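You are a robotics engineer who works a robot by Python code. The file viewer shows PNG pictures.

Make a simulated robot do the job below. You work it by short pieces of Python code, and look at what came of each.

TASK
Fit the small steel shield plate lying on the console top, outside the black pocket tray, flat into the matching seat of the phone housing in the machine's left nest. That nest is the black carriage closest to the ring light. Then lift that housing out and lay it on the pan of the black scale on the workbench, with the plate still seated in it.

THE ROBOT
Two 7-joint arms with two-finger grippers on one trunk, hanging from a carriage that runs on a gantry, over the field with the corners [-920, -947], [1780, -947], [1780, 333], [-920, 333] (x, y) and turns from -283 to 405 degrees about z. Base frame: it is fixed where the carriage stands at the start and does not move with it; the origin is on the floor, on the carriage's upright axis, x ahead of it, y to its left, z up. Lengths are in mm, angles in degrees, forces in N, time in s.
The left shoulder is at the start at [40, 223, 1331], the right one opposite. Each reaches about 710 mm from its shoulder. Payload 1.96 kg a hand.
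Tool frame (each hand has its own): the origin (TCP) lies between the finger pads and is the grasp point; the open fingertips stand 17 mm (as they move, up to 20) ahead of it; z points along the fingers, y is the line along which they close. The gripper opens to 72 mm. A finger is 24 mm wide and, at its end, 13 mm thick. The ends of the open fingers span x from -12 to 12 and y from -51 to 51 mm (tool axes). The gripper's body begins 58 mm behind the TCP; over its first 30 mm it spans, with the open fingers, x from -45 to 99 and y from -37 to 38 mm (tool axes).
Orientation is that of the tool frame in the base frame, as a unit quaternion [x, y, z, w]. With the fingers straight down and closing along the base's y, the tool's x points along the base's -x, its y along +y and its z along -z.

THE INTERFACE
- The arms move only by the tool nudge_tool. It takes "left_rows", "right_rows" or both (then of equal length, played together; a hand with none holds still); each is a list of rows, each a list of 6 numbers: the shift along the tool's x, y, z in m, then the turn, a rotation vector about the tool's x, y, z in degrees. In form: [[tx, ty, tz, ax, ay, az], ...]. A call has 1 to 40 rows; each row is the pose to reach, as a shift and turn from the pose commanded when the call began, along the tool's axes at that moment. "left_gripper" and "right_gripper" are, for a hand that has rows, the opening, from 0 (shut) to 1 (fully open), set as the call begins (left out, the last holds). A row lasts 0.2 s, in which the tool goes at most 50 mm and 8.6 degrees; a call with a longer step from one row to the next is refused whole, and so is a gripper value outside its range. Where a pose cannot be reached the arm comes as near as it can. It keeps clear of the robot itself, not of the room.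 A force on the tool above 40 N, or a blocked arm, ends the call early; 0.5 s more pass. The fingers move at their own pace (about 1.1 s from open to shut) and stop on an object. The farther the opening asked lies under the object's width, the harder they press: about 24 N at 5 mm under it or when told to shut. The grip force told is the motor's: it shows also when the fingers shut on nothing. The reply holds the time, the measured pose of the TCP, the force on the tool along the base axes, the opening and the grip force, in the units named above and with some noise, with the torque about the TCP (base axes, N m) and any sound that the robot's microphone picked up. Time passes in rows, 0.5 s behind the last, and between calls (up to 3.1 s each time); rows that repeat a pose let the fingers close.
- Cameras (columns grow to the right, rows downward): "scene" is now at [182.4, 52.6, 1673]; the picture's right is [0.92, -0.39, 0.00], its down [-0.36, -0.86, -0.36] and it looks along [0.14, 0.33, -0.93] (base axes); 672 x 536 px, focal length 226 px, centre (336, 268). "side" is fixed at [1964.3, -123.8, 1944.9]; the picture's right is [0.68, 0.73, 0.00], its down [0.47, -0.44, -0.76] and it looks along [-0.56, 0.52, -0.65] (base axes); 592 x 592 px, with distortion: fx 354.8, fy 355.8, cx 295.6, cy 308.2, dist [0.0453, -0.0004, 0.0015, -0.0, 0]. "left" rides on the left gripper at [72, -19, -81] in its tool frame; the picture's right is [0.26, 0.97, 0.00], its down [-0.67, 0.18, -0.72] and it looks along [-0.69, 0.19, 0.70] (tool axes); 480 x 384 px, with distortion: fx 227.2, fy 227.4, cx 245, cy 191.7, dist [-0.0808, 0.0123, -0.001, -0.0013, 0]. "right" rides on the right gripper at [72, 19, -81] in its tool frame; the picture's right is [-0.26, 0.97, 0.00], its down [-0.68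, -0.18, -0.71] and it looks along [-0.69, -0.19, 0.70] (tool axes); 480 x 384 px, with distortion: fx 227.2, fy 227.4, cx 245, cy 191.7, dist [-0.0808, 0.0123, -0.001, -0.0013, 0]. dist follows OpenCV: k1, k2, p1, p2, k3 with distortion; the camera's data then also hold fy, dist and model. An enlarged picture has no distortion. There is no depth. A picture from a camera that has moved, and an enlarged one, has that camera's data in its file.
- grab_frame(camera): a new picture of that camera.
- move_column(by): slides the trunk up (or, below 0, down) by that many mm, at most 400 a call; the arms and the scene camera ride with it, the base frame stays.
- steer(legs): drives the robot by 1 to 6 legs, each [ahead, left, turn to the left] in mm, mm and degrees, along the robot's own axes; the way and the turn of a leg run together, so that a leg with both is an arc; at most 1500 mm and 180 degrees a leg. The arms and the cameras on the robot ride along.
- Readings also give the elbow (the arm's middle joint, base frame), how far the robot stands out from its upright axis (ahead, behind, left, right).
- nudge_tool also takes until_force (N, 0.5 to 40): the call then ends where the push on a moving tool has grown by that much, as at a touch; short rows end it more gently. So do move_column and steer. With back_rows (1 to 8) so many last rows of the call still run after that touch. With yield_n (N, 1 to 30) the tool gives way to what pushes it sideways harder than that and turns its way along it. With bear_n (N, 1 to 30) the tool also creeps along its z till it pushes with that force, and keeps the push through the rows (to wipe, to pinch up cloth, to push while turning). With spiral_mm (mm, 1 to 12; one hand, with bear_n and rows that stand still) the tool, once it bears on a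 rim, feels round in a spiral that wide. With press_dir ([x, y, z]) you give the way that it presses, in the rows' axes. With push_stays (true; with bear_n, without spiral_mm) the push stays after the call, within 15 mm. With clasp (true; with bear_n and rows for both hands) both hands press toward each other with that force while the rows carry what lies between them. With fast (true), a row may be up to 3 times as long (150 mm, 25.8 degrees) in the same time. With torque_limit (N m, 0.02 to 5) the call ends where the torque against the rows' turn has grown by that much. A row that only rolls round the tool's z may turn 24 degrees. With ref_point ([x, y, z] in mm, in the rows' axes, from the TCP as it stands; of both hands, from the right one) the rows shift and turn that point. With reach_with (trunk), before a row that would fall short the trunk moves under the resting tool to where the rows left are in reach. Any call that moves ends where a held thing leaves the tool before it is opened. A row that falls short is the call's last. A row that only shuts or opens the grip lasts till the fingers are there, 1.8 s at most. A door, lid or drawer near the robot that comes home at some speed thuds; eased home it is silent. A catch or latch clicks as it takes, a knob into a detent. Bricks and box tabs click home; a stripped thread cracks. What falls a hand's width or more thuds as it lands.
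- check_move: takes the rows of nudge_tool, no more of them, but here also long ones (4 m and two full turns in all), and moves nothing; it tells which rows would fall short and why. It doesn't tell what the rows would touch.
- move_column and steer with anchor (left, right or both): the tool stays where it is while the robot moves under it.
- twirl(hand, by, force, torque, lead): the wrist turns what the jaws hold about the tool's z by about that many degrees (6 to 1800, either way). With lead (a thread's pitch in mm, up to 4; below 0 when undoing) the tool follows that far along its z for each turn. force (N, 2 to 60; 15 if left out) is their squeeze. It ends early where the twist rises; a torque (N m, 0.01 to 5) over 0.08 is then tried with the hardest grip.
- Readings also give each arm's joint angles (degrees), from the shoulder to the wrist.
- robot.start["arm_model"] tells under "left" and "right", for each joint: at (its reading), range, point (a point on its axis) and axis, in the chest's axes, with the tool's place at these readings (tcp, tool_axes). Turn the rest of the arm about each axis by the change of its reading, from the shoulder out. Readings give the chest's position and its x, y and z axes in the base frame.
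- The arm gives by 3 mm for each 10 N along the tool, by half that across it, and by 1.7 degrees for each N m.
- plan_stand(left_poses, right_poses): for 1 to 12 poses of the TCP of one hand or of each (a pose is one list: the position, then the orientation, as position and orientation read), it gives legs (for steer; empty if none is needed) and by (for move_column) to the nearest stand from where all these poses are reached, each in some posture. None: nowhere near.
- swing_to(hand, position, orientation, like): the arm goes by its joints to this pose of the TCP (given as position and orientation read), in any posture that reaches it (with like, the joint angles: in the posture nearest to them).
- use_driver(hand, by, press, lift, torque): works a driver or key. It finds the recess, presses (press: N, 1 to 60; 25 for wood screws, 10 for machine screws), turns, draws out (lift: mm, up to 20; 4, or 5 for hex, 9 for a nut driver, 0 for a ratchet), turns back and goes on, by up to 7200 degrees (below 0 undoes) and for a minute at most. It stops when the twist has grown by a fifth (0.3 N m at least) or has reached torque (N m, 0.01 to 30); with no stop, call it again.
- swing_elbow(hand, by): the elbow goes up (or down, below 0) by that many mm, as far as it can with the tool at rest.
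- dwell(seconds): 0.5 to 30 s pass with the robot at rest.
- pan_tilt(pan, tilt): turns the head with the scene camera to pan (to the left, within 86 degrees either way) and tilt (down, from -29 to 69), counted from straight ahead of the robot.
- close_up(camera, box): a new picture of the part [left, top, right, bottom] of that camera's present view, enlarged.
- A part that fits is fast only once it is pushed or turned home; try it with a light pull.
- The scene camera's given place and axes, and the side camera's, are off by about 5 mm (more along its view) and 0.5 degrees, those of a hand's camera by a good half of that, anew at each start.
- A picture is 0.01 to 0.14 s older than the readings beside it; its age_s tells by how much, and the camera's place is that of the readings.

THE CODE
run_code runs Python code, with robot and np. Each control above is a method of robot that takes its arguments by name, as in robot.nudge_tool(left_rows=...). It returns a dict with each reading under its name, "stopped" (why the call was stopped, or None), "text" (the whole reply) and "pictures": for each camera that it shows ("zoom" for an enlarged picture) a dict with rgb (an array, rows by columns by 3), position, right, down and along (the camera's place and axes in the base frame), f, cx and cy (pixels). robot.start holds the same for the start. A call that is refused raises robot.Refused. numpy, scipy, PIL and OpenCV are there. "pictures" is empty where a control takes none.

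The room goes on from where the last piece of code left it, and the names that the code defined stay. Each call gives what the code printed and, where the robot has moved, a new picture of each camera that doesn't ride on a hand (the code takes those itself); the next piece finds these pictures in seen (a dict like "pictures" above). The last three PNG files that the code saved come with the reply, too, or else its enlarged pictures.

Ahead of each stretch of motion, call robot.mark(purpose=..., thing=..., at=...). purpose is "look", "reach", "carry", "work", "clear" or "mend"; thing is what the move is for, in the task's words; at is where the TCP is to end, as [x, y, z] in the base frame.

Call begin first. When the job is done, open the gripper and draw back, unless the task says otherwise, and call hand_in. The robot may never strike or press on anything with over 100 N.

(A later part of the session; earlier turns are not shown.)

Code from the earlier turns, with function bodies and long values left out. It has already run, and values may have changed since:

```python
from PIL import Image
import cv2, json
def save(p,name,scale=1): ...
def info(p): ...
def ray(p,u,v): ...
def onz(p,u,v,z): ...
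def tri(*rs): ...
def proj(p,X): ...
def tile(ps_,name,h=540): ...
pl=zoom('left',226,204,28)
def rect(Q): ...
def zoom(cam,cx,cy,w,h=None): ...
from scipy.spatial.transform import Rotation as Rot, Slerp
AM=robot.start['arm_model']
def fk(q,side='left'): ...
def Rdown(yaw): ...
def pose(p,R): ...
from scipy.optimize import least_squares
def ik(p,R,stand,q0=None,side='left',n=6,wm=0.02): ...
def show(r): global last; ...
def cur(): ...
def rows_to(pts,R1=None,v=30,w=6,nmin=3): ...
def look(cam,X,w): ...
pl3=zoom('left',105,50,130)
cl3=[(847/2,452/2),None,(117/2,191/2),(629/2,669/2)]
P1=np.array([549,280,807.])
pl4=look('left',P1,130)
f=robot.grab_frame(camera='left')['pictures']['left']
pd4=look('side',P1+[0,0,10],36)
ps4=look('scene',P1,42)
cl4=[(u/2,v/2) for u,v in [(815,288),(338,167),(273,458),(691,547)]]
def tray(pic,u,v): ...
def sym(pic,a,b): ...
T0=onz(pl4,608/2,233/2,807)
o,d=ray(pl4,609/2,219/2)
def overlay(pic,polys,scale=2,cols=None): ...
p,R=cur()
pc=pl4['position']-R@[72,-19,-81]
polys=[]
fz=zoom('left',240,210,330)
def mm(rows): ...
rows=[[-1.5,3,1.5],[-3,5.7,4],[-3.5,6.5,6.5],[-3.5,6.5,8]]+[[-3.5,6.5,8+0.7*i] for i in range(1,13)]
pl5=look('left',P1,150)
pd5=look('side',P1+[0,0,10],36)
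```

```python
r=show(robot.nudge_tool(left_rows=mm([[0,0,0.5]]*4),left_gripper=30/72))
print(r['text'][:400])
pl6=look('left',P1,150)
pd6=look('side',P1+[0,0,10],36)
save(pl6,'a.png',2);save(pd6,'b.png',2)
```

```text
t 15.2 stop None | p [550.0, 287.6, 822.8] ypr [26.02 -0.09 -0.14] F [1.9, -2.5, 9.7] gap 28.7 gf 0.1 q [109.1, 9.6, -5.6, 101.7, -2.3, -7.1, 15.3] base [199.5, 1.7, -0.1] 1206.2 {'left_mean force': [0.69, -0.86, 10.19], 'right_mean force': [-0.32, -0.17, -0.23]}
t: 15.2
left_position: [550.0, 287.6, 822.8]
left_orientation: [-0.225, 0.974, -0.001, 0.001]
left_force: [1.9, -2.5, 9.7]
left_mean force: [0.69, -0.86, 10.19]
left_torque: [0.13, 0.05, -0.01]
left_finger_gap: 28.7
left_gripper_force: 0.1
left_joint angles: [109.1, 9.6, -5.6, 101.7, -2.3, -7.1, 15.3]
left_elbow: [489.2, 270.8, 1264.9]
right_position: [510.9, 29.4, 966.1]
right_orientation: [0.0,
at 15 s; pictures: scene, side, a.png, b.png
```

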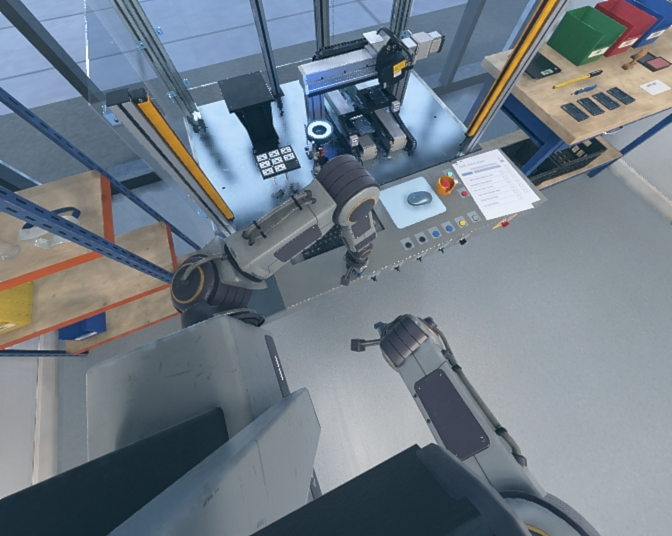

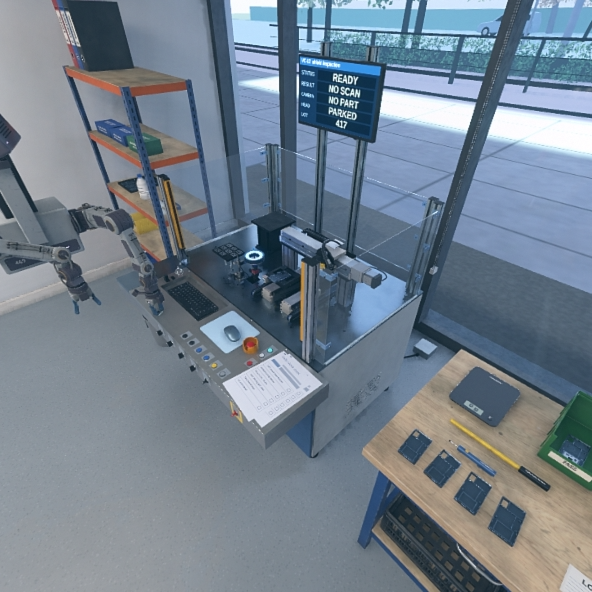

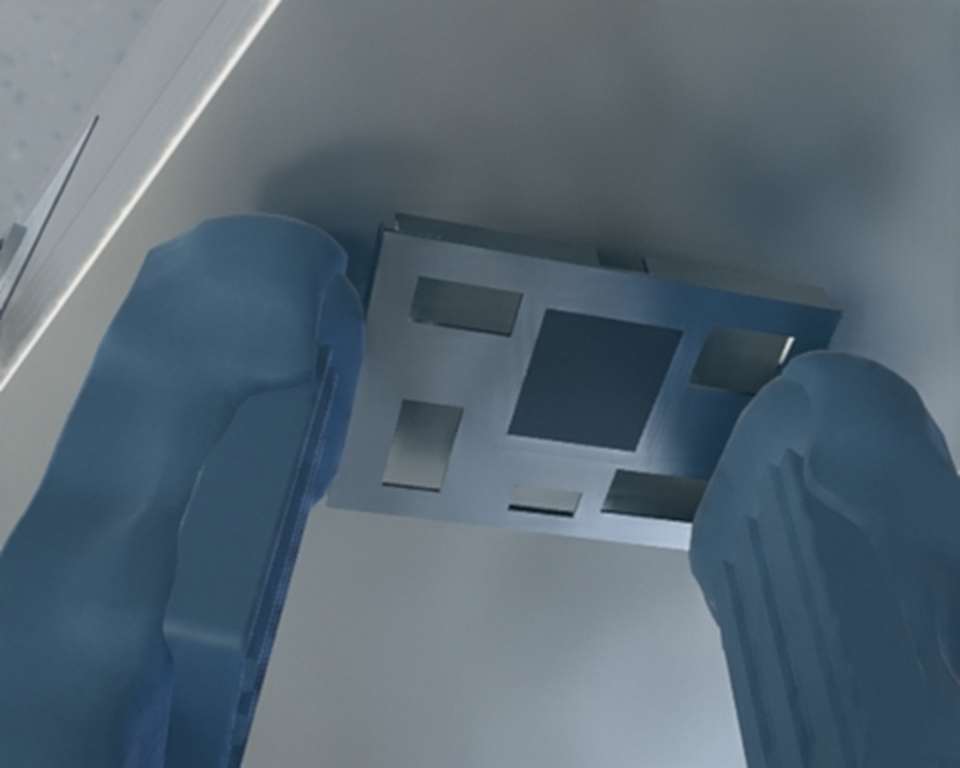

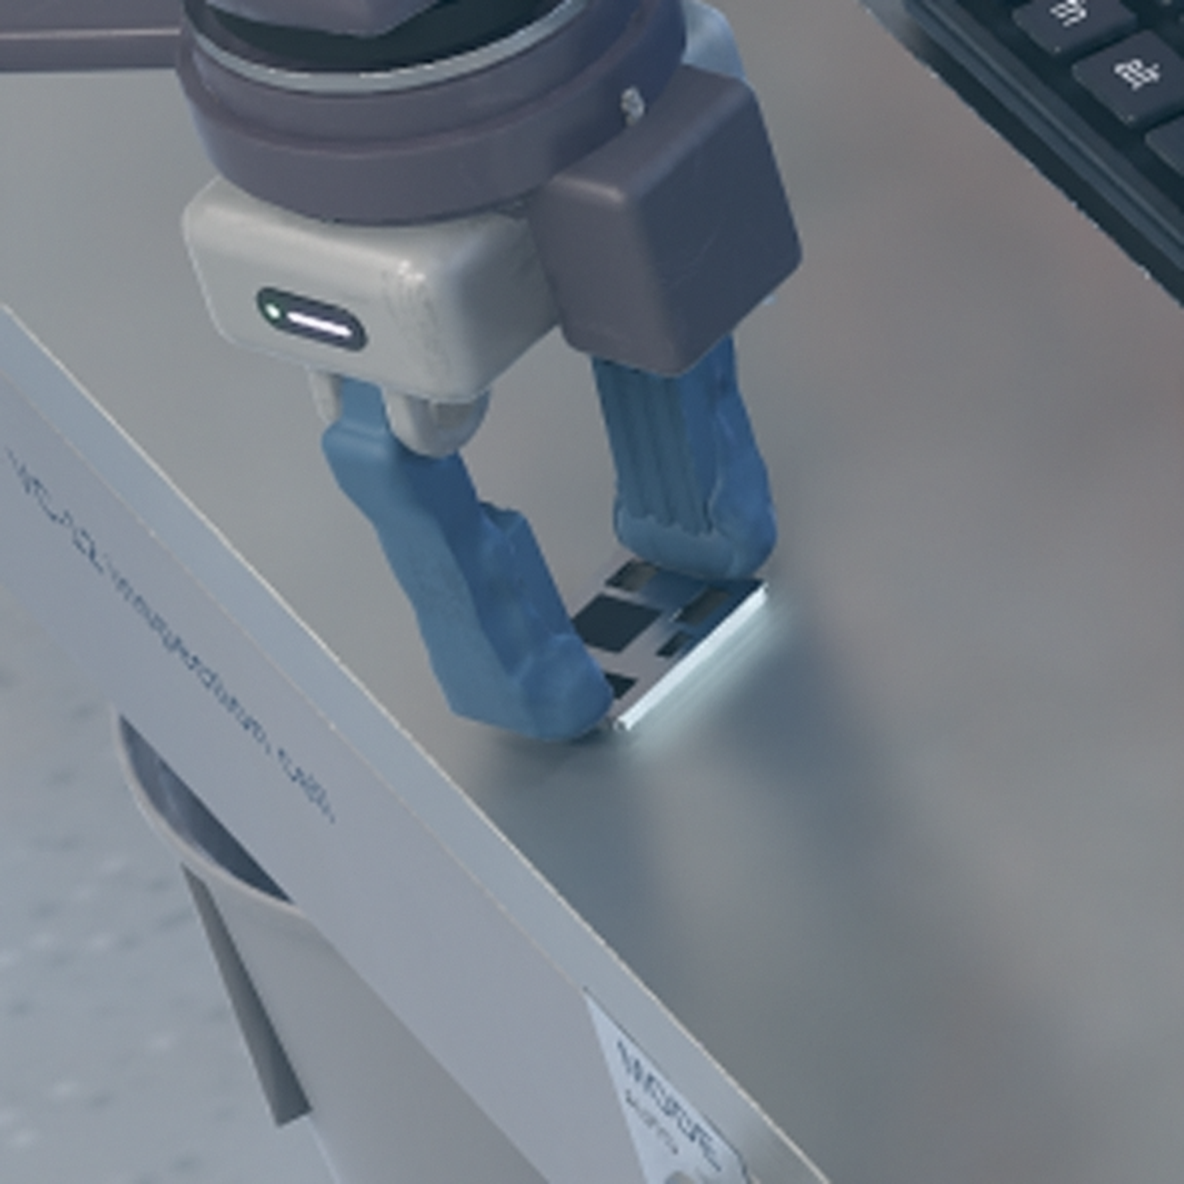

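```python
R0t=np.array(AM['left']['tool_axes']).T
Rm=R0t.T@np.stack([pl['right'],pl['down'],pl['along']],1);print(Rm.round(4).tolist())
U,_,Vt=np.linalg.svd(Rm);Rm=U@Vt
CAM=np.array([72,-19,-81.])
def toolpic(p):
    q=dict(p);q['position']=CAM;q['right'],q['down'],q['along']=Rm.T;return q
PL=np.array([[13,18,0],[13,-18,0],[-13,-18,0],[-13,18,0.]])  # A,B,C,D in tool-like axes
def pnp(pic,uv,obj,flat=False,x0=None):
    q=toolpic(pic);uv=np.array(uv,float)
    def X(x): return Rot.from_euler('ZYX',x[3:],degrees=True).apply(obj)+x[:3]
    def f(x): return np.r_[(proj(q,X(x))-uv).ravel(),(x[4:]*100 if flat else x[4:]*0.01)]
    s=least_squares(f,x0 if x0 is not None else [0,0,20,0,0,0.]);return s.x.round(2),round(float(np.sqrt(2*s.cost/len(uv))),2)
h=lambda L:[(u/2,v/2) for u,v in L]
x4=pnp(pl4,cl4,PL,True);print(x4,pnp(pl4,cl4,PL))
cl5=h([(803,303),(332,186),(284,466),(692,549)])
x5=pnp(pl5,cl5,PL,True);print(x5,pnp(pl5,cl5,PL))
def toobj(pic,x,uvs):
    q=toolpic(pic);Rr=Rot.from_euler('ZYX',x[3:],degrees=True).as_matrix();out=[]
    for uv in uvs:
        o,d=ray(q,*uv);o=Rr.T@(o-x[:3]);d=Rr.T@d;out.append(o-d*o[2]/d[2])
    return np.array(out)
LAB=toobj(pl5,x5[0],h([(637,313),(497,279),(461,405),(593,434)]));print(LAB,toobj(pl4,x4[0],h([(644,297),(502,263),(460,394),(594,424)])))
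x6=pnp(pl6,h([(842,313),(383,230),(327,506),(682,331),(546,309),(508,433),(636,451)]),np.vstack([PL[:3],LAB]),True);print(x6)
print(pnp(pl6,h([(842,313),(383,230),(327,506),(682,331),(546,309),(508,433),(636,451)]),np.vstack([PL[:3],LAB])))
a=zoom('left',205,150,80);b=zoom('left',285,175,80);tile([a,b],'a.png',768)
c=look('side',[510,30,955],36);save(c,'b.png',2)
d=look('scene',[510,30,955],42);save(d,'c.png',1.5)
```

```text
[[0.2634, -0.6736, -0.6906], [0.9647, 0.1831, 0.1892], [-0.0009, -0.7161, 0.6981]]
(array([ 2.05,  4.98, 25.56, -0.  , -0.  , -0.  ]), 0.64) (array([ 1.9 ,  5.02, 25.8 , -0.15, -0.45, -0.45]), 0.44)
(array([ 6.72, -2.78, 12.12, -0.08, -0.  , -0.  ]), 0.68) (array([ 6.58, -2.76, 12.33, -0.21, -0.57, -0.41]), 0.44)
[[ 8.81  6.04  0.  ]
 [ 8.89 -4.95  0.  ]
 [-3.1  -5.02  0.  ]
 [-3.12  6.06  0.  ]] [[ 8.9   6.02  0.  ]
 [ 8.87 -4.94  0.  ]
 [-3.07 -4.93  0.  ]
 [-3.05  6.06  0.  ]]
(array([ 6.87,  1.93, 13.39, -3.09, -0.  ,  0.  ]), 3.39)
(array([ 7.23,  1.75, 12.99, -0.43, -0.01,  6.55]), 0.69)
at 15 s; pictures: a.png, b.png, c.png
```

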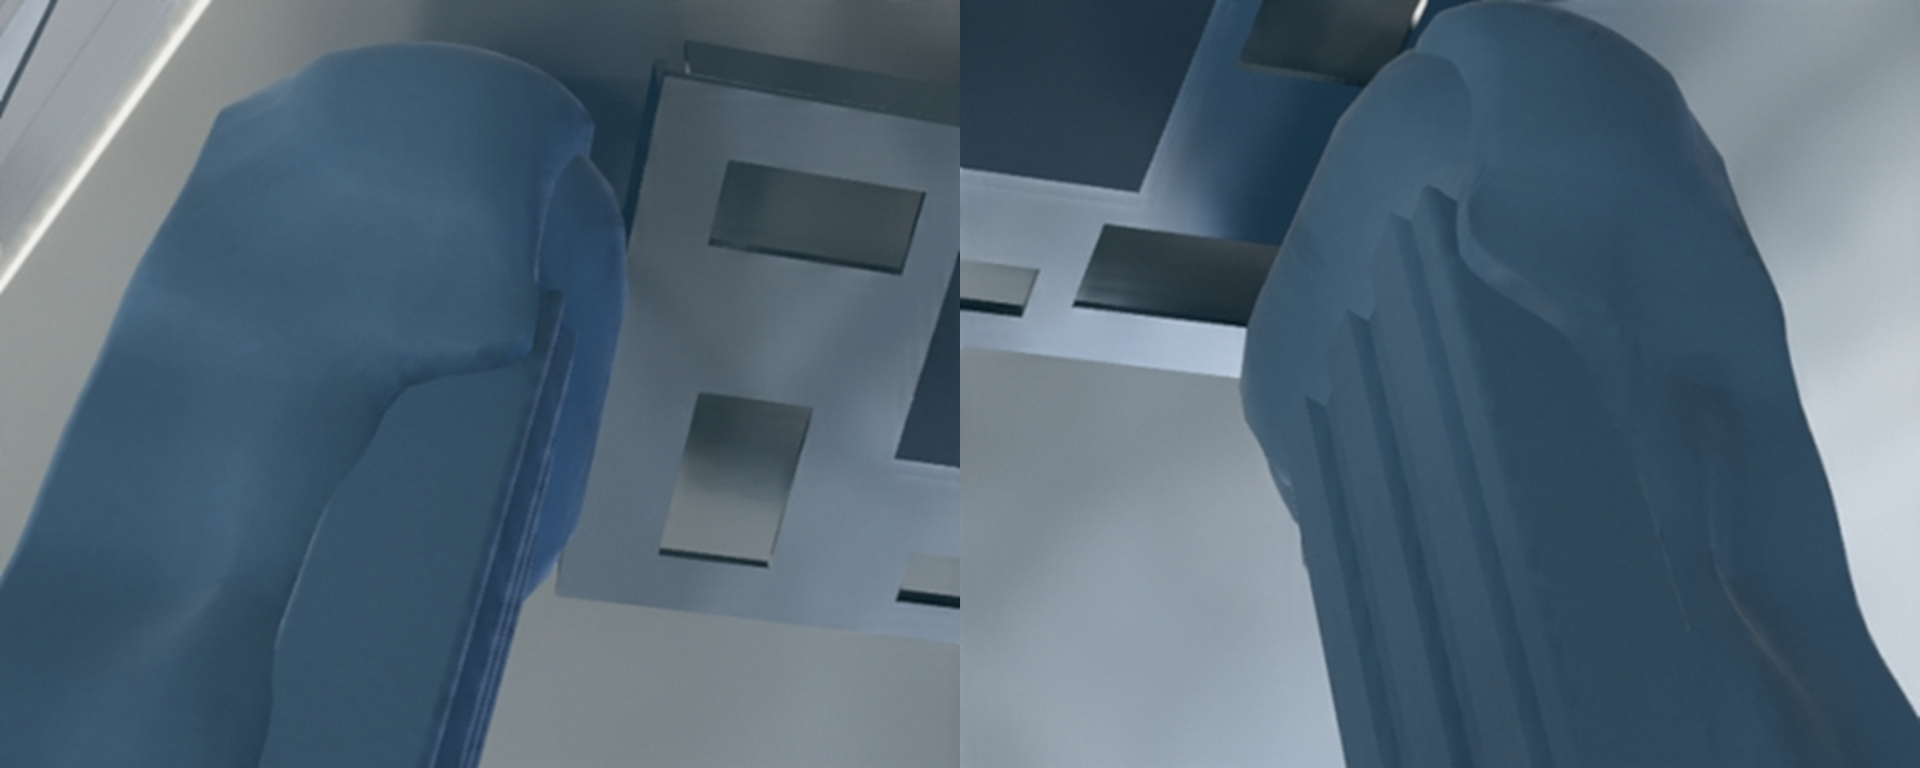

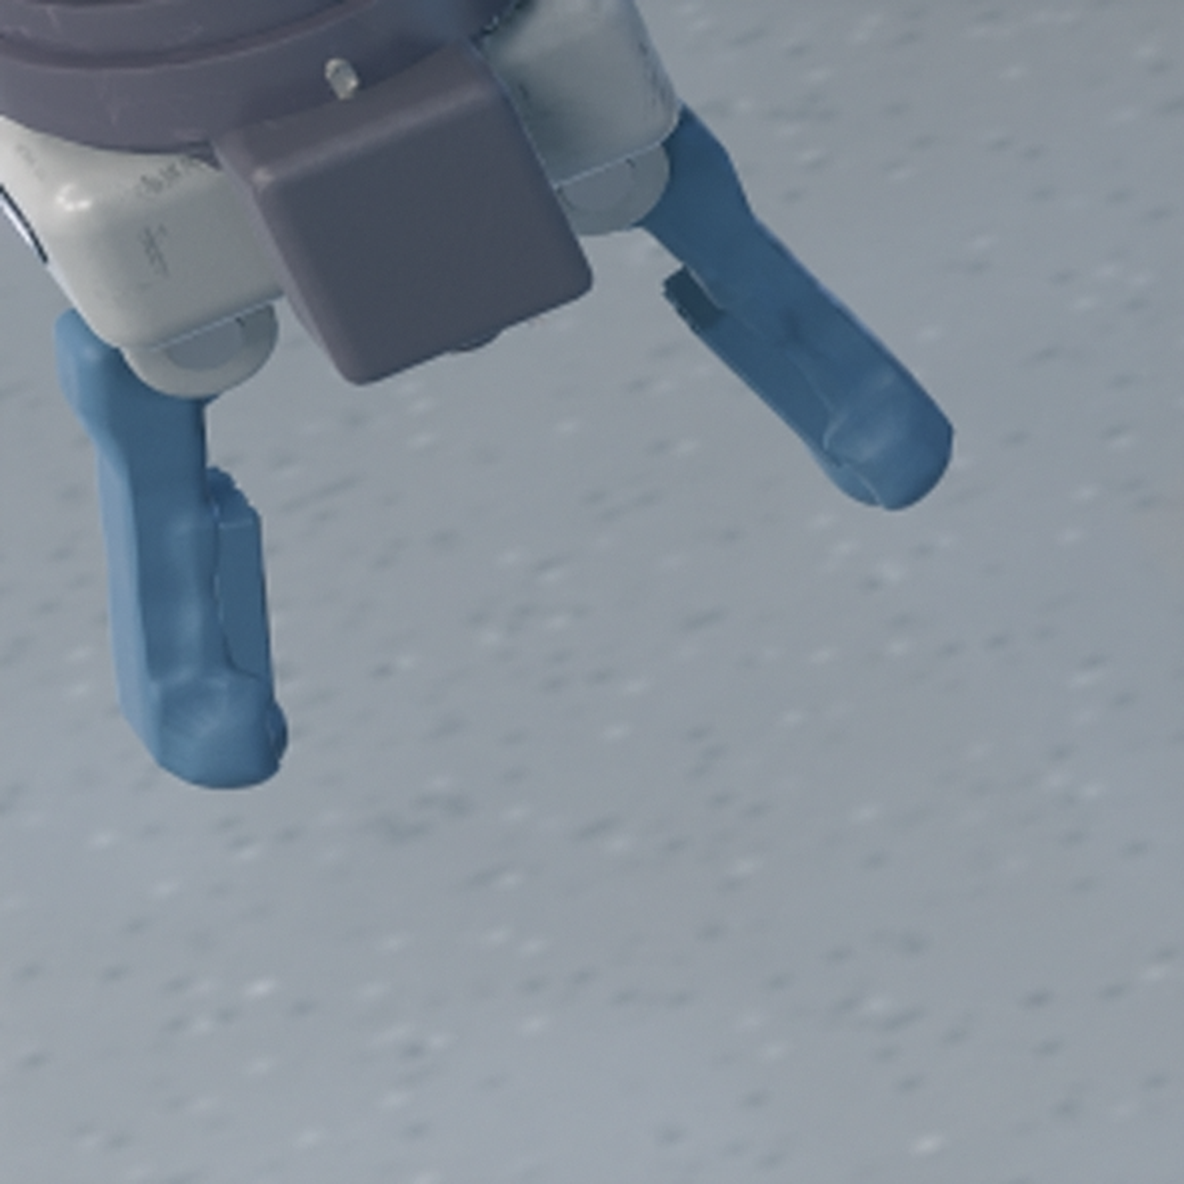

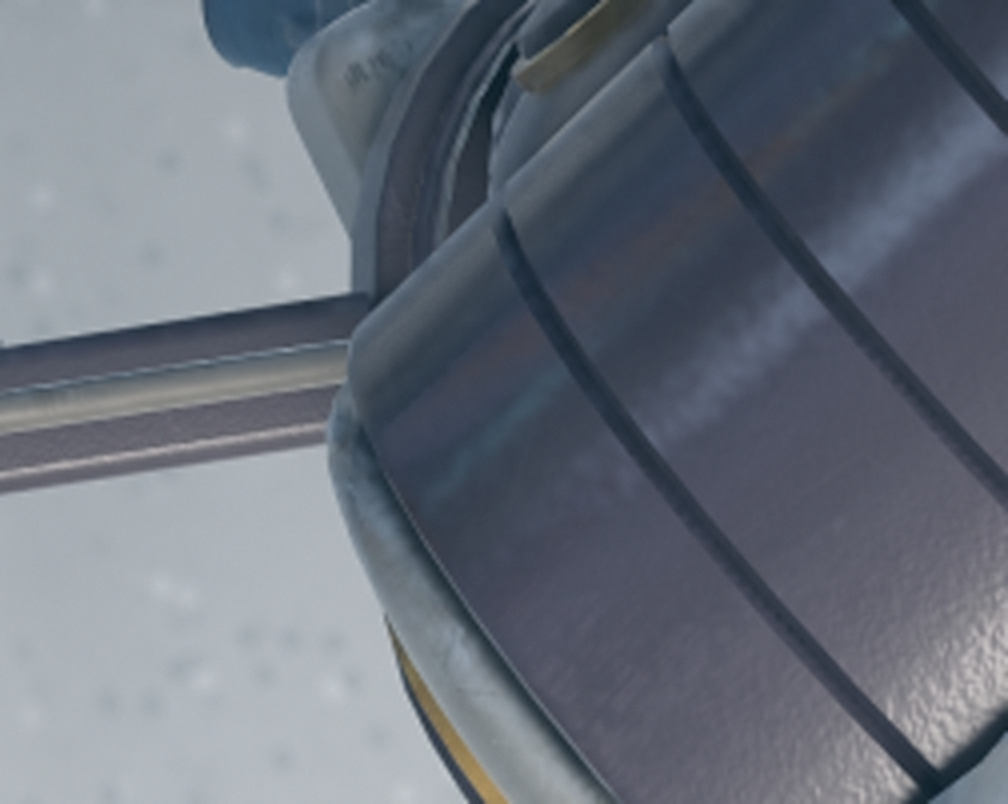

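```python
robot.mark(purpose='mend',thing='shield plate',at=[548,290,820])
r=show(robot.nudge_tool(left_rows=mm([[0,0,-2],[0,0,-4],[0,0,-5]])))
pl7=zoom('left',245,165,150)
pd7=look('side',P1+[0,0,10],36)
save(pl7,'a.png',2);save(pd7,'b.png',1.5)
```

```text
t 16.2 stop stopped in row 3 (left hand): the held thing left the tool; the commanded pose is now the measured one | p [548.3, 288.0, 823.2] ypr [26.02 -0.11 -0.03] F [0.3, -0.8, 0.0] gap 29.9 gf 0.0 q [109.4, 9.6, -5.8, 102.2, -2.3, -6.9, 15.2] base [199.4, 1.8, -0.1] 1204.7 {}
at 16 s; pictures: scene, side, a.png, b.png
```

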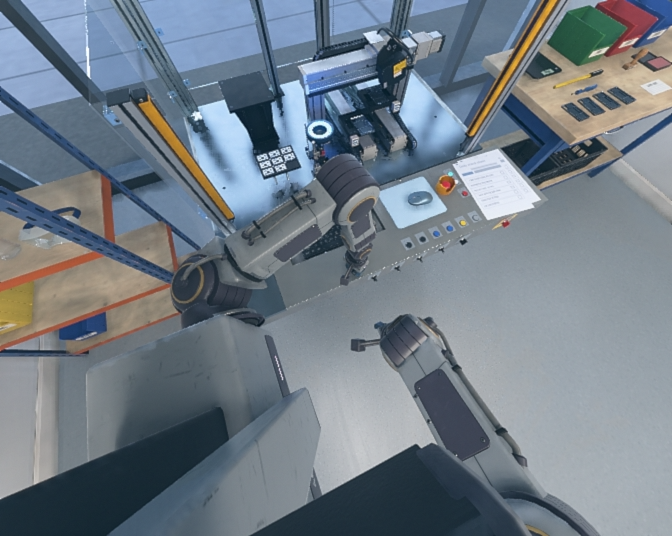

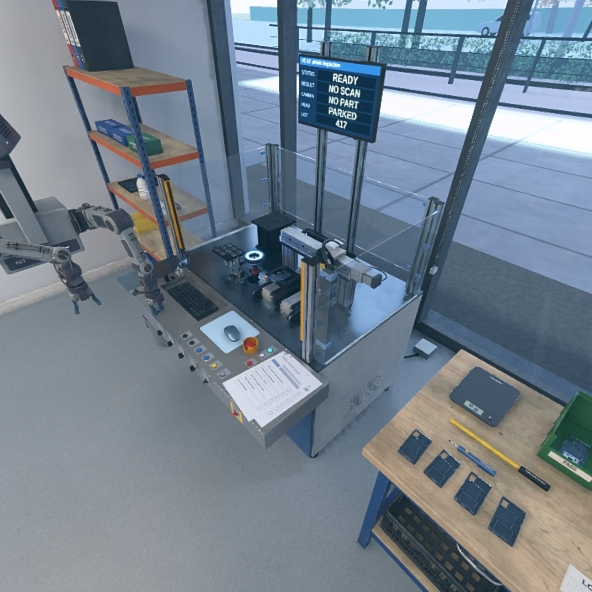

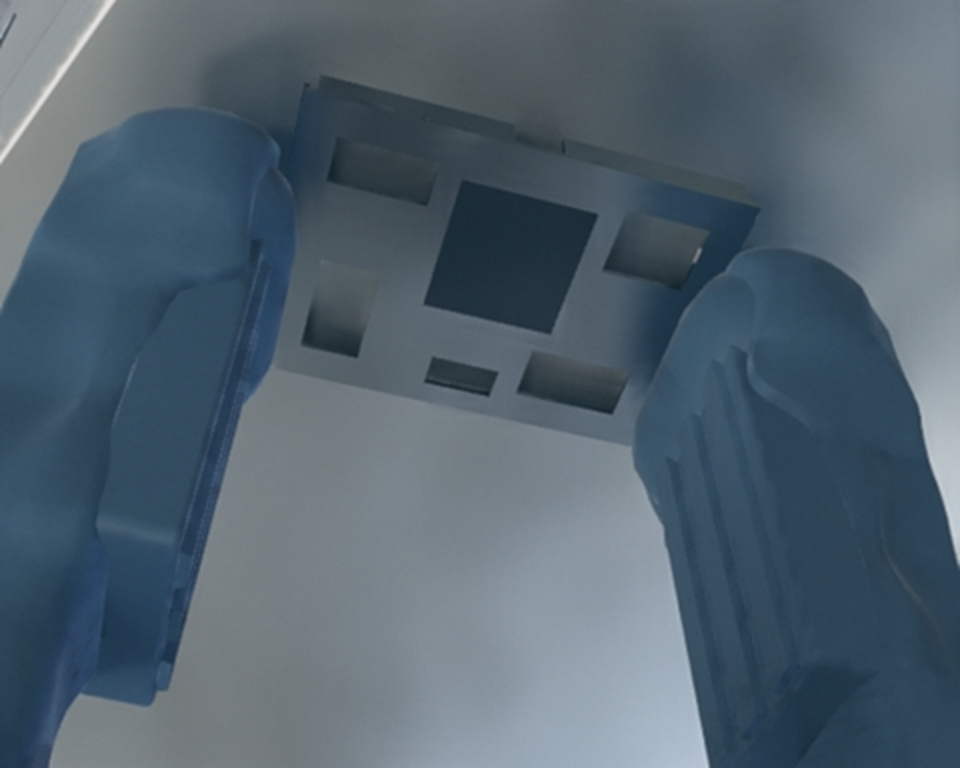

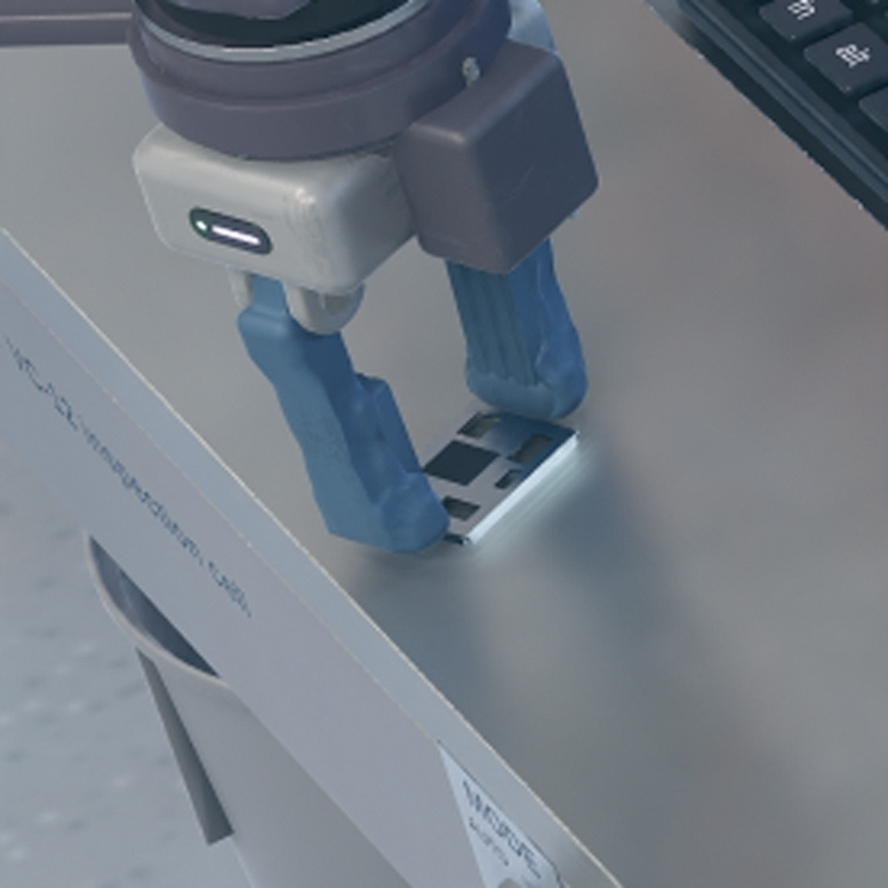

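```python
x7=pnp(pl7,h([(760,209),(304,87),(598,213),(462,180),(424,304),(552,333)]),np.vstack([PL[:2],LAB]));print(x7)
a=zoom('left',245,125,80);save(a,'a.png',3);sk=a
q=toolpic(a);Rr=Rot.from_euler('ZYX',x7[0][3:],degrees=True)
Image.fromarray(overlay(q,[Rr.apply(PL+[0,0,t])+x7[0][:3] for t in (0,2,3)],3)).save('b.png')
```

```text
(array([ 6.47,  0.13, 16.21,  0.05,  0.18, -1.59]), 0.66)
at 16 s; pictures: a.png, b.png
```

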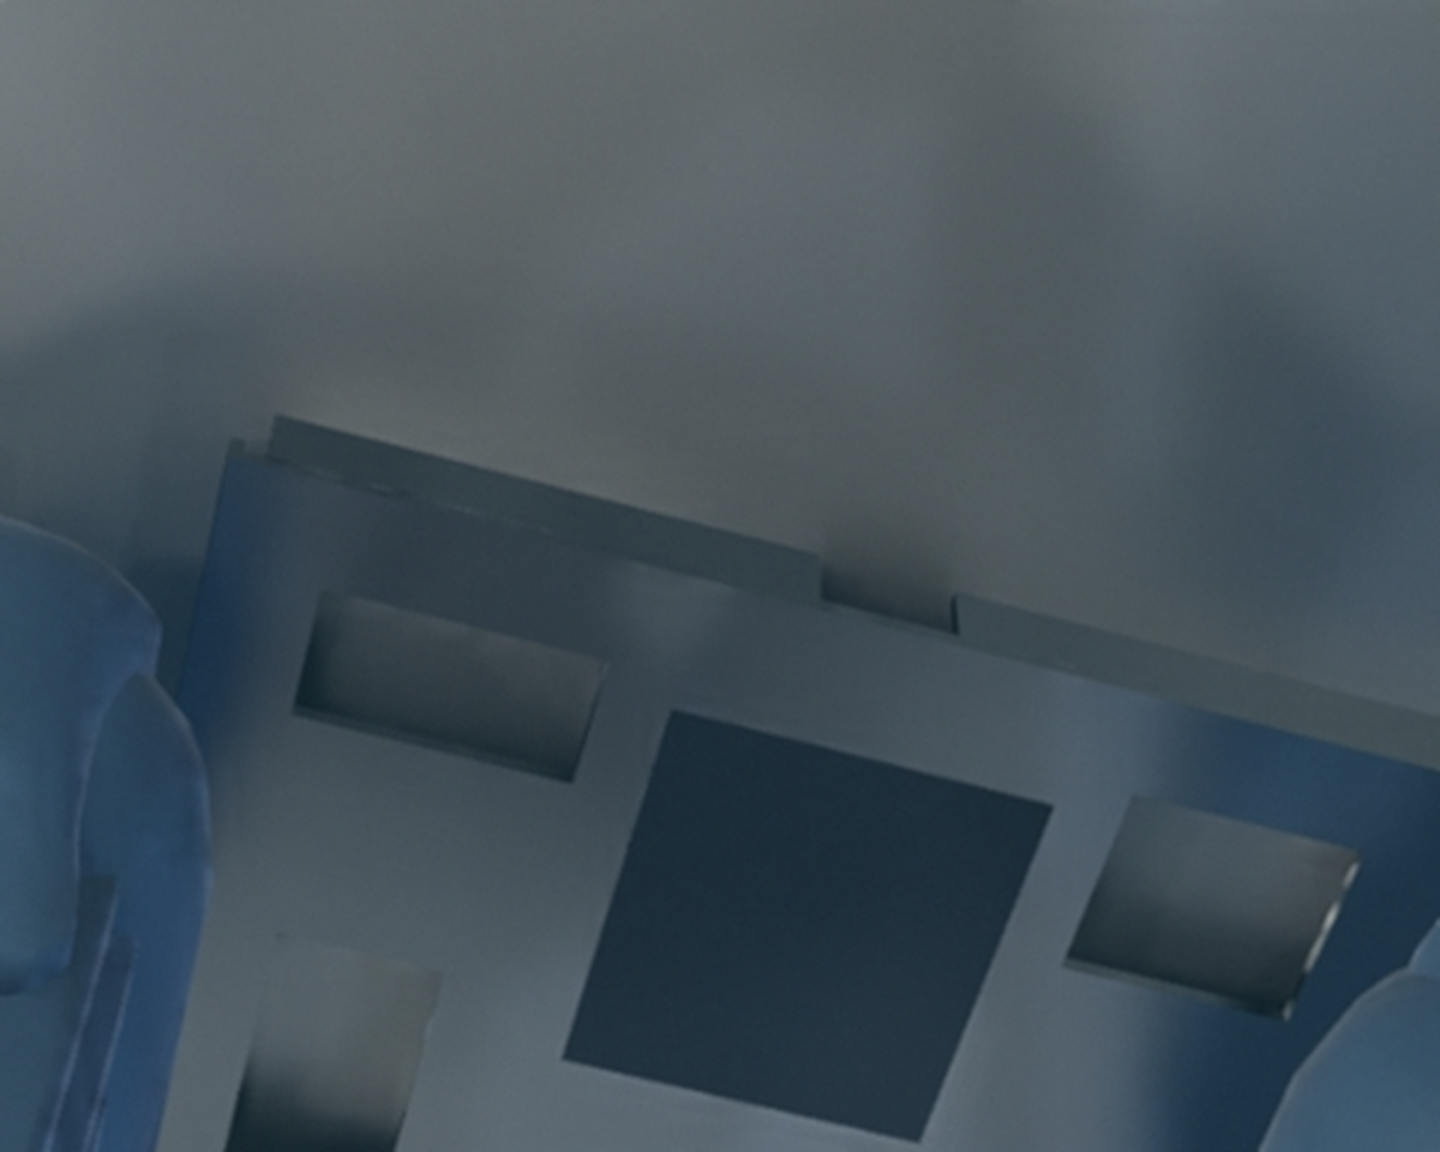

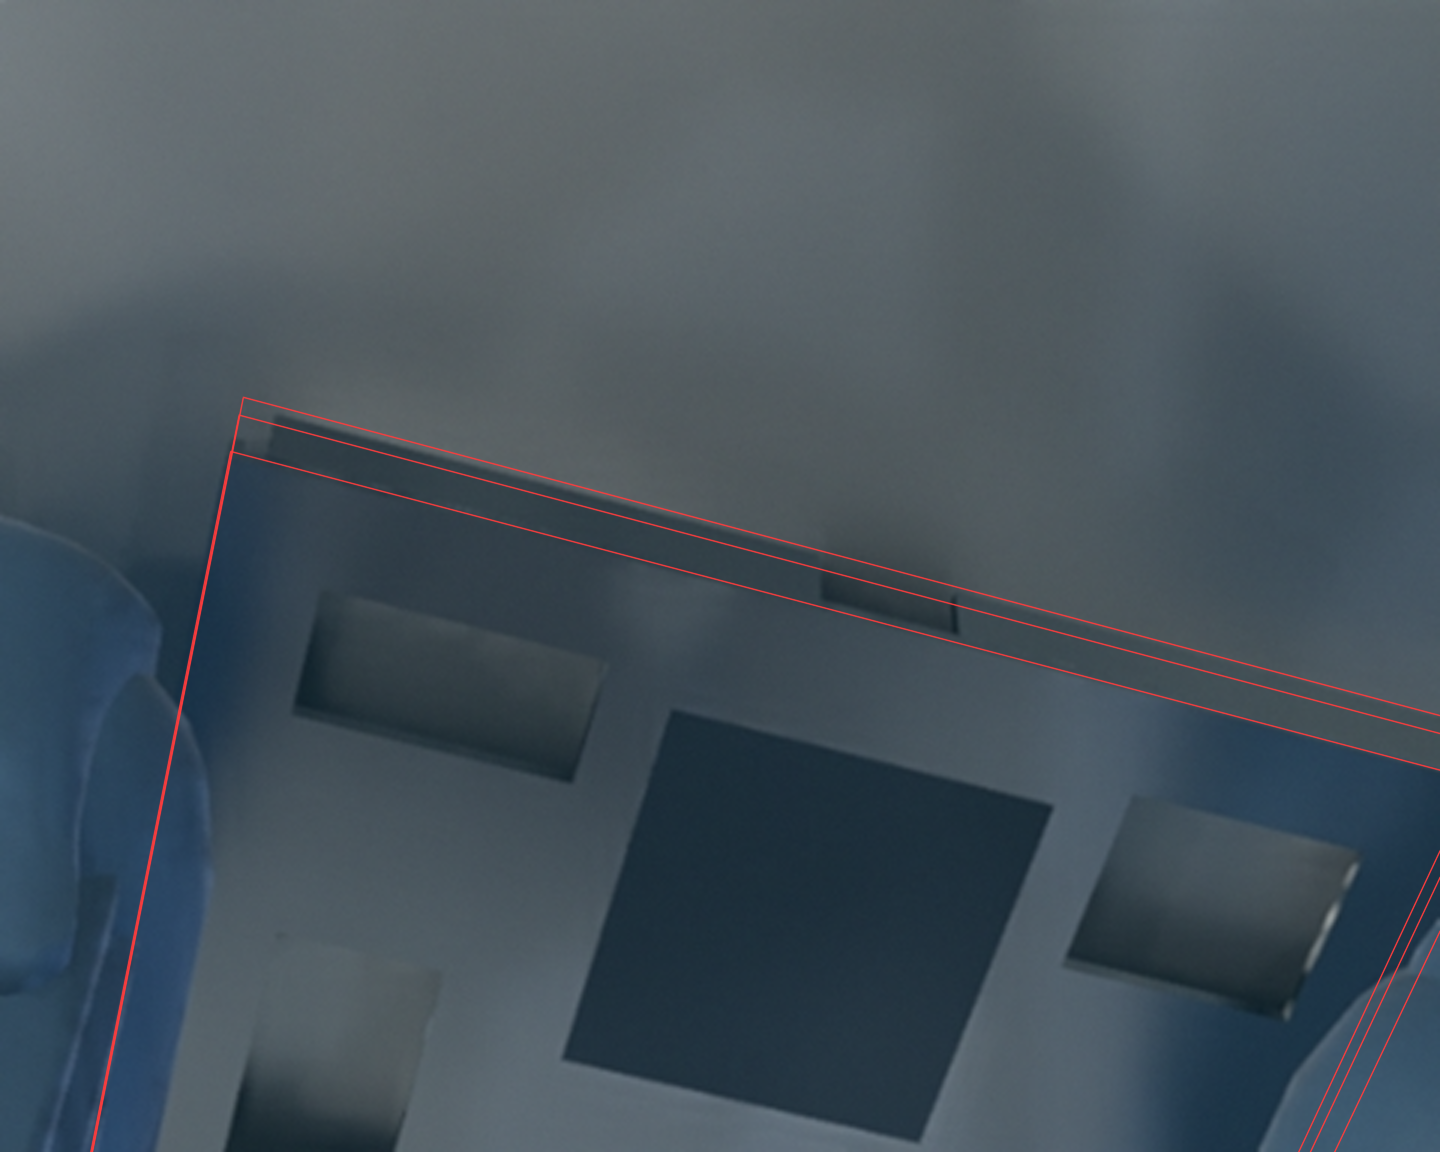

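```python
r=show(robot.nudge_tool(left_rows=mm([[-0.7,1,-0.3],[-1.5,2,-0.3],[-1.5,2,0.5],[-1.5,2,2.5],[-1.5,2,4.2],[-1.5,2,5.4]]),left_gripper=41/72))
pl8=zoom('left',245,165,150)
save(pl8,'a.png',2)
print(r['left_torque'])
```

```text
t 17.6 stop None | p [549.2, 290.2, 820.3] ypr [26.02 -0.11 -0.03] F [-0.6, -1.8, 6.9] gap 40.9 gf 0.0 q [108.5, 9.9, -5.8, 101.3, -2.5, -6.9, 15.0] base [199.4, 1.8, -0.1] 1204.9 {}
[0.01, 0.06, 0.01]
at 18 s; pictures: scene, side, a.png
```

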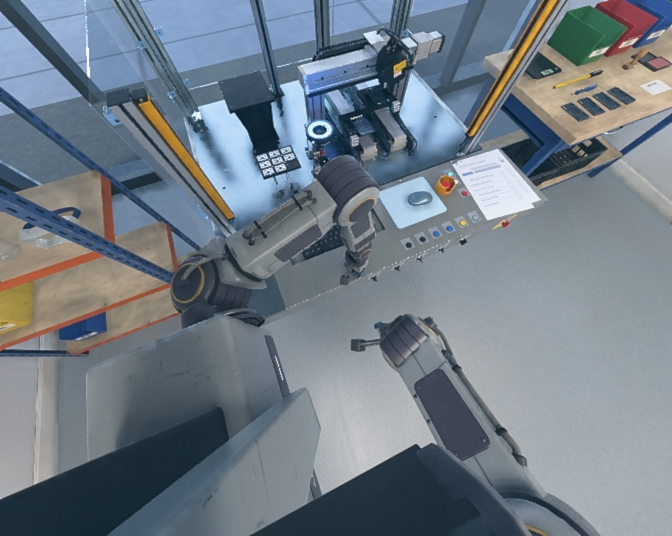

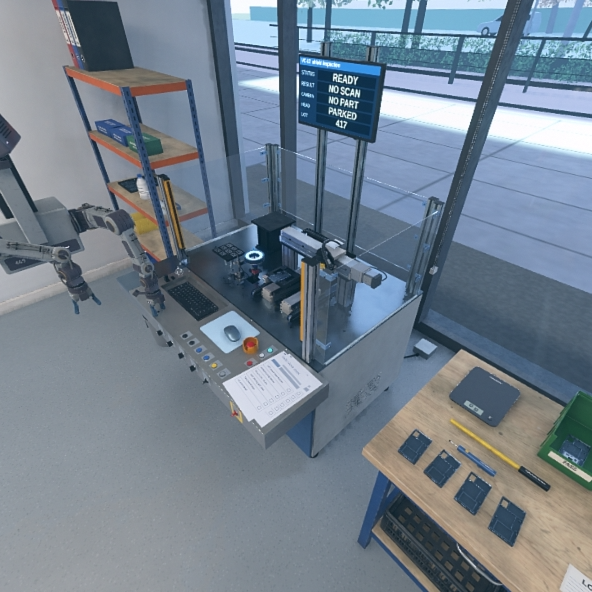

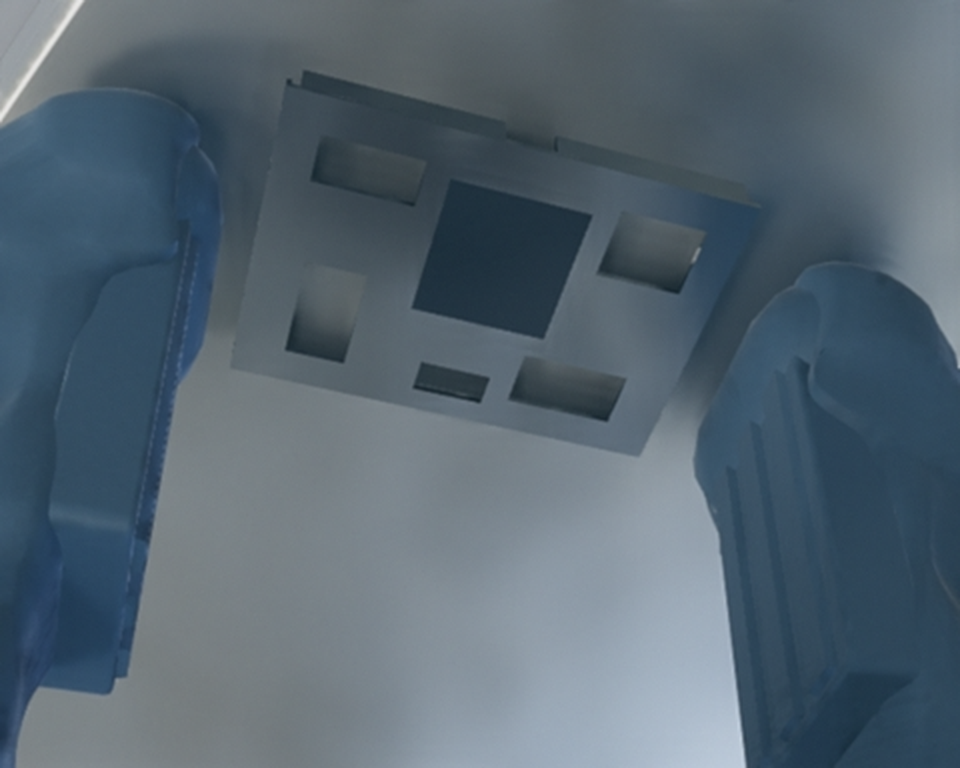

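```python
OBJ=np.vstack([PL,LAB])
print(pnp(pl8,h([(762,208),(287,83),(231,367),(640,457),(592,215),(451,180),(412,308),(545,338)]),OBJ))
r=show(robot.nudge_tool(left_rows=mm([[0,0,0]]*2),left_gripper=32.7/72))
pl9=zoom('left',245,165,150)
save(pl9,'a.png',2)
print(r['left_torque'])
```

```text
(array([ 8.54, -1.24, 12.35,  0.48,  0.  , -0.48]), 0.37)
t 18.6 stop None | p [549.6, 289.8, 820.8] ypr [25.88 -0.06 -0.25] F [0.2, -1.8, 8.4] gap 31.8 gf 2.8 q [108.7, 9.9, -5.9, 101.4, -2.6, -6.8, 14.8] base [199.4, 1.8, -0.1] 1204.8 {'left_mean force': [-0.05, -1.52, 7.2], 'right_mean force': [0.09, 0.0, 0.22]}
[-0.05, -0.02, -0.01]
at 19 s; pictures: scene, side, a.png
```

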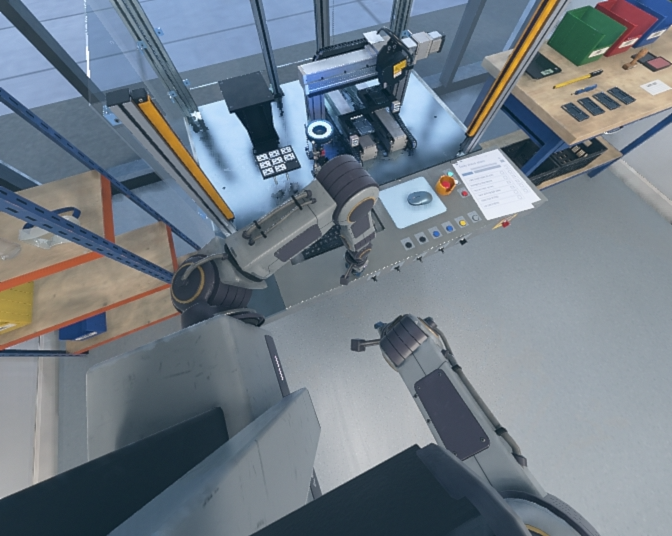

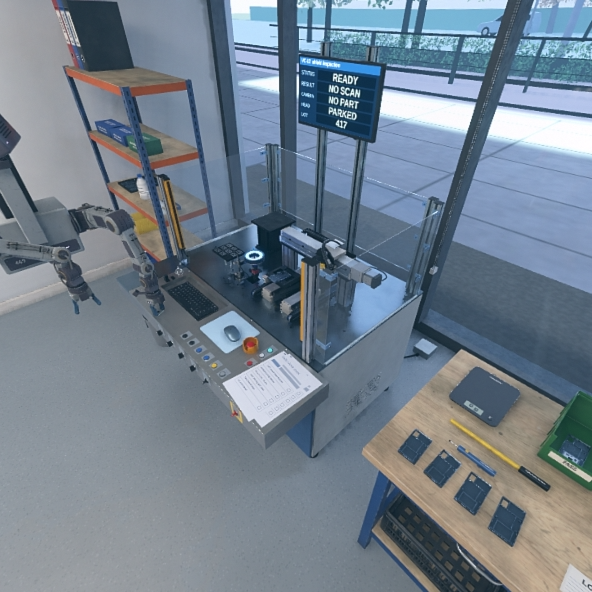

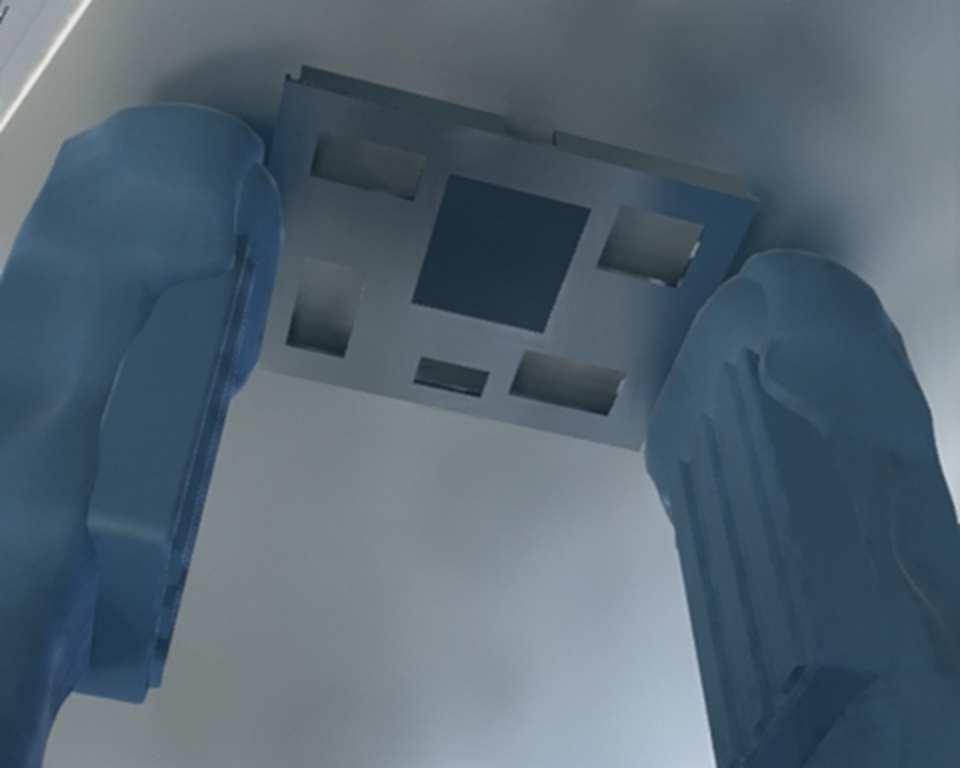

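```python
print(pnp(pl9,h([(761,202),(285,79),(639,451),(591,209),(449,174),(412,301),(544,332)]),OBJ[[0,1,3,4,5,6,7]]))
r=show(robot.nudge_tool(left_rows=mm([[0,0,-1],[0,0,-2.5],[0,0,-4.5],[0,0,-7]])))
pl10=zoom('left',245,165,150)
save(pl10,'a.png',2);save(look('side',P1+[0,0,10],36),'b.png',1.5)
```

```text
(array([ 8.77, -1.39, 12.8 ,  0.27,  0.71, -0.66]), 0.48)
t 20.9 stop None | p [548.9, 290.0, 825.5] ypr [25.9  -0.06 -0.25] F [-0.6, -0.5, -0.2] gap 33.7 gf 0.2 q [109.6, 9.9, -6.0, 102.2, -2.5, -7.0, 14.8] base [199.4, 1.8, -0.1] 1204.8 {}
at 21 s; pictures: scene, side, a.png, b.png
```

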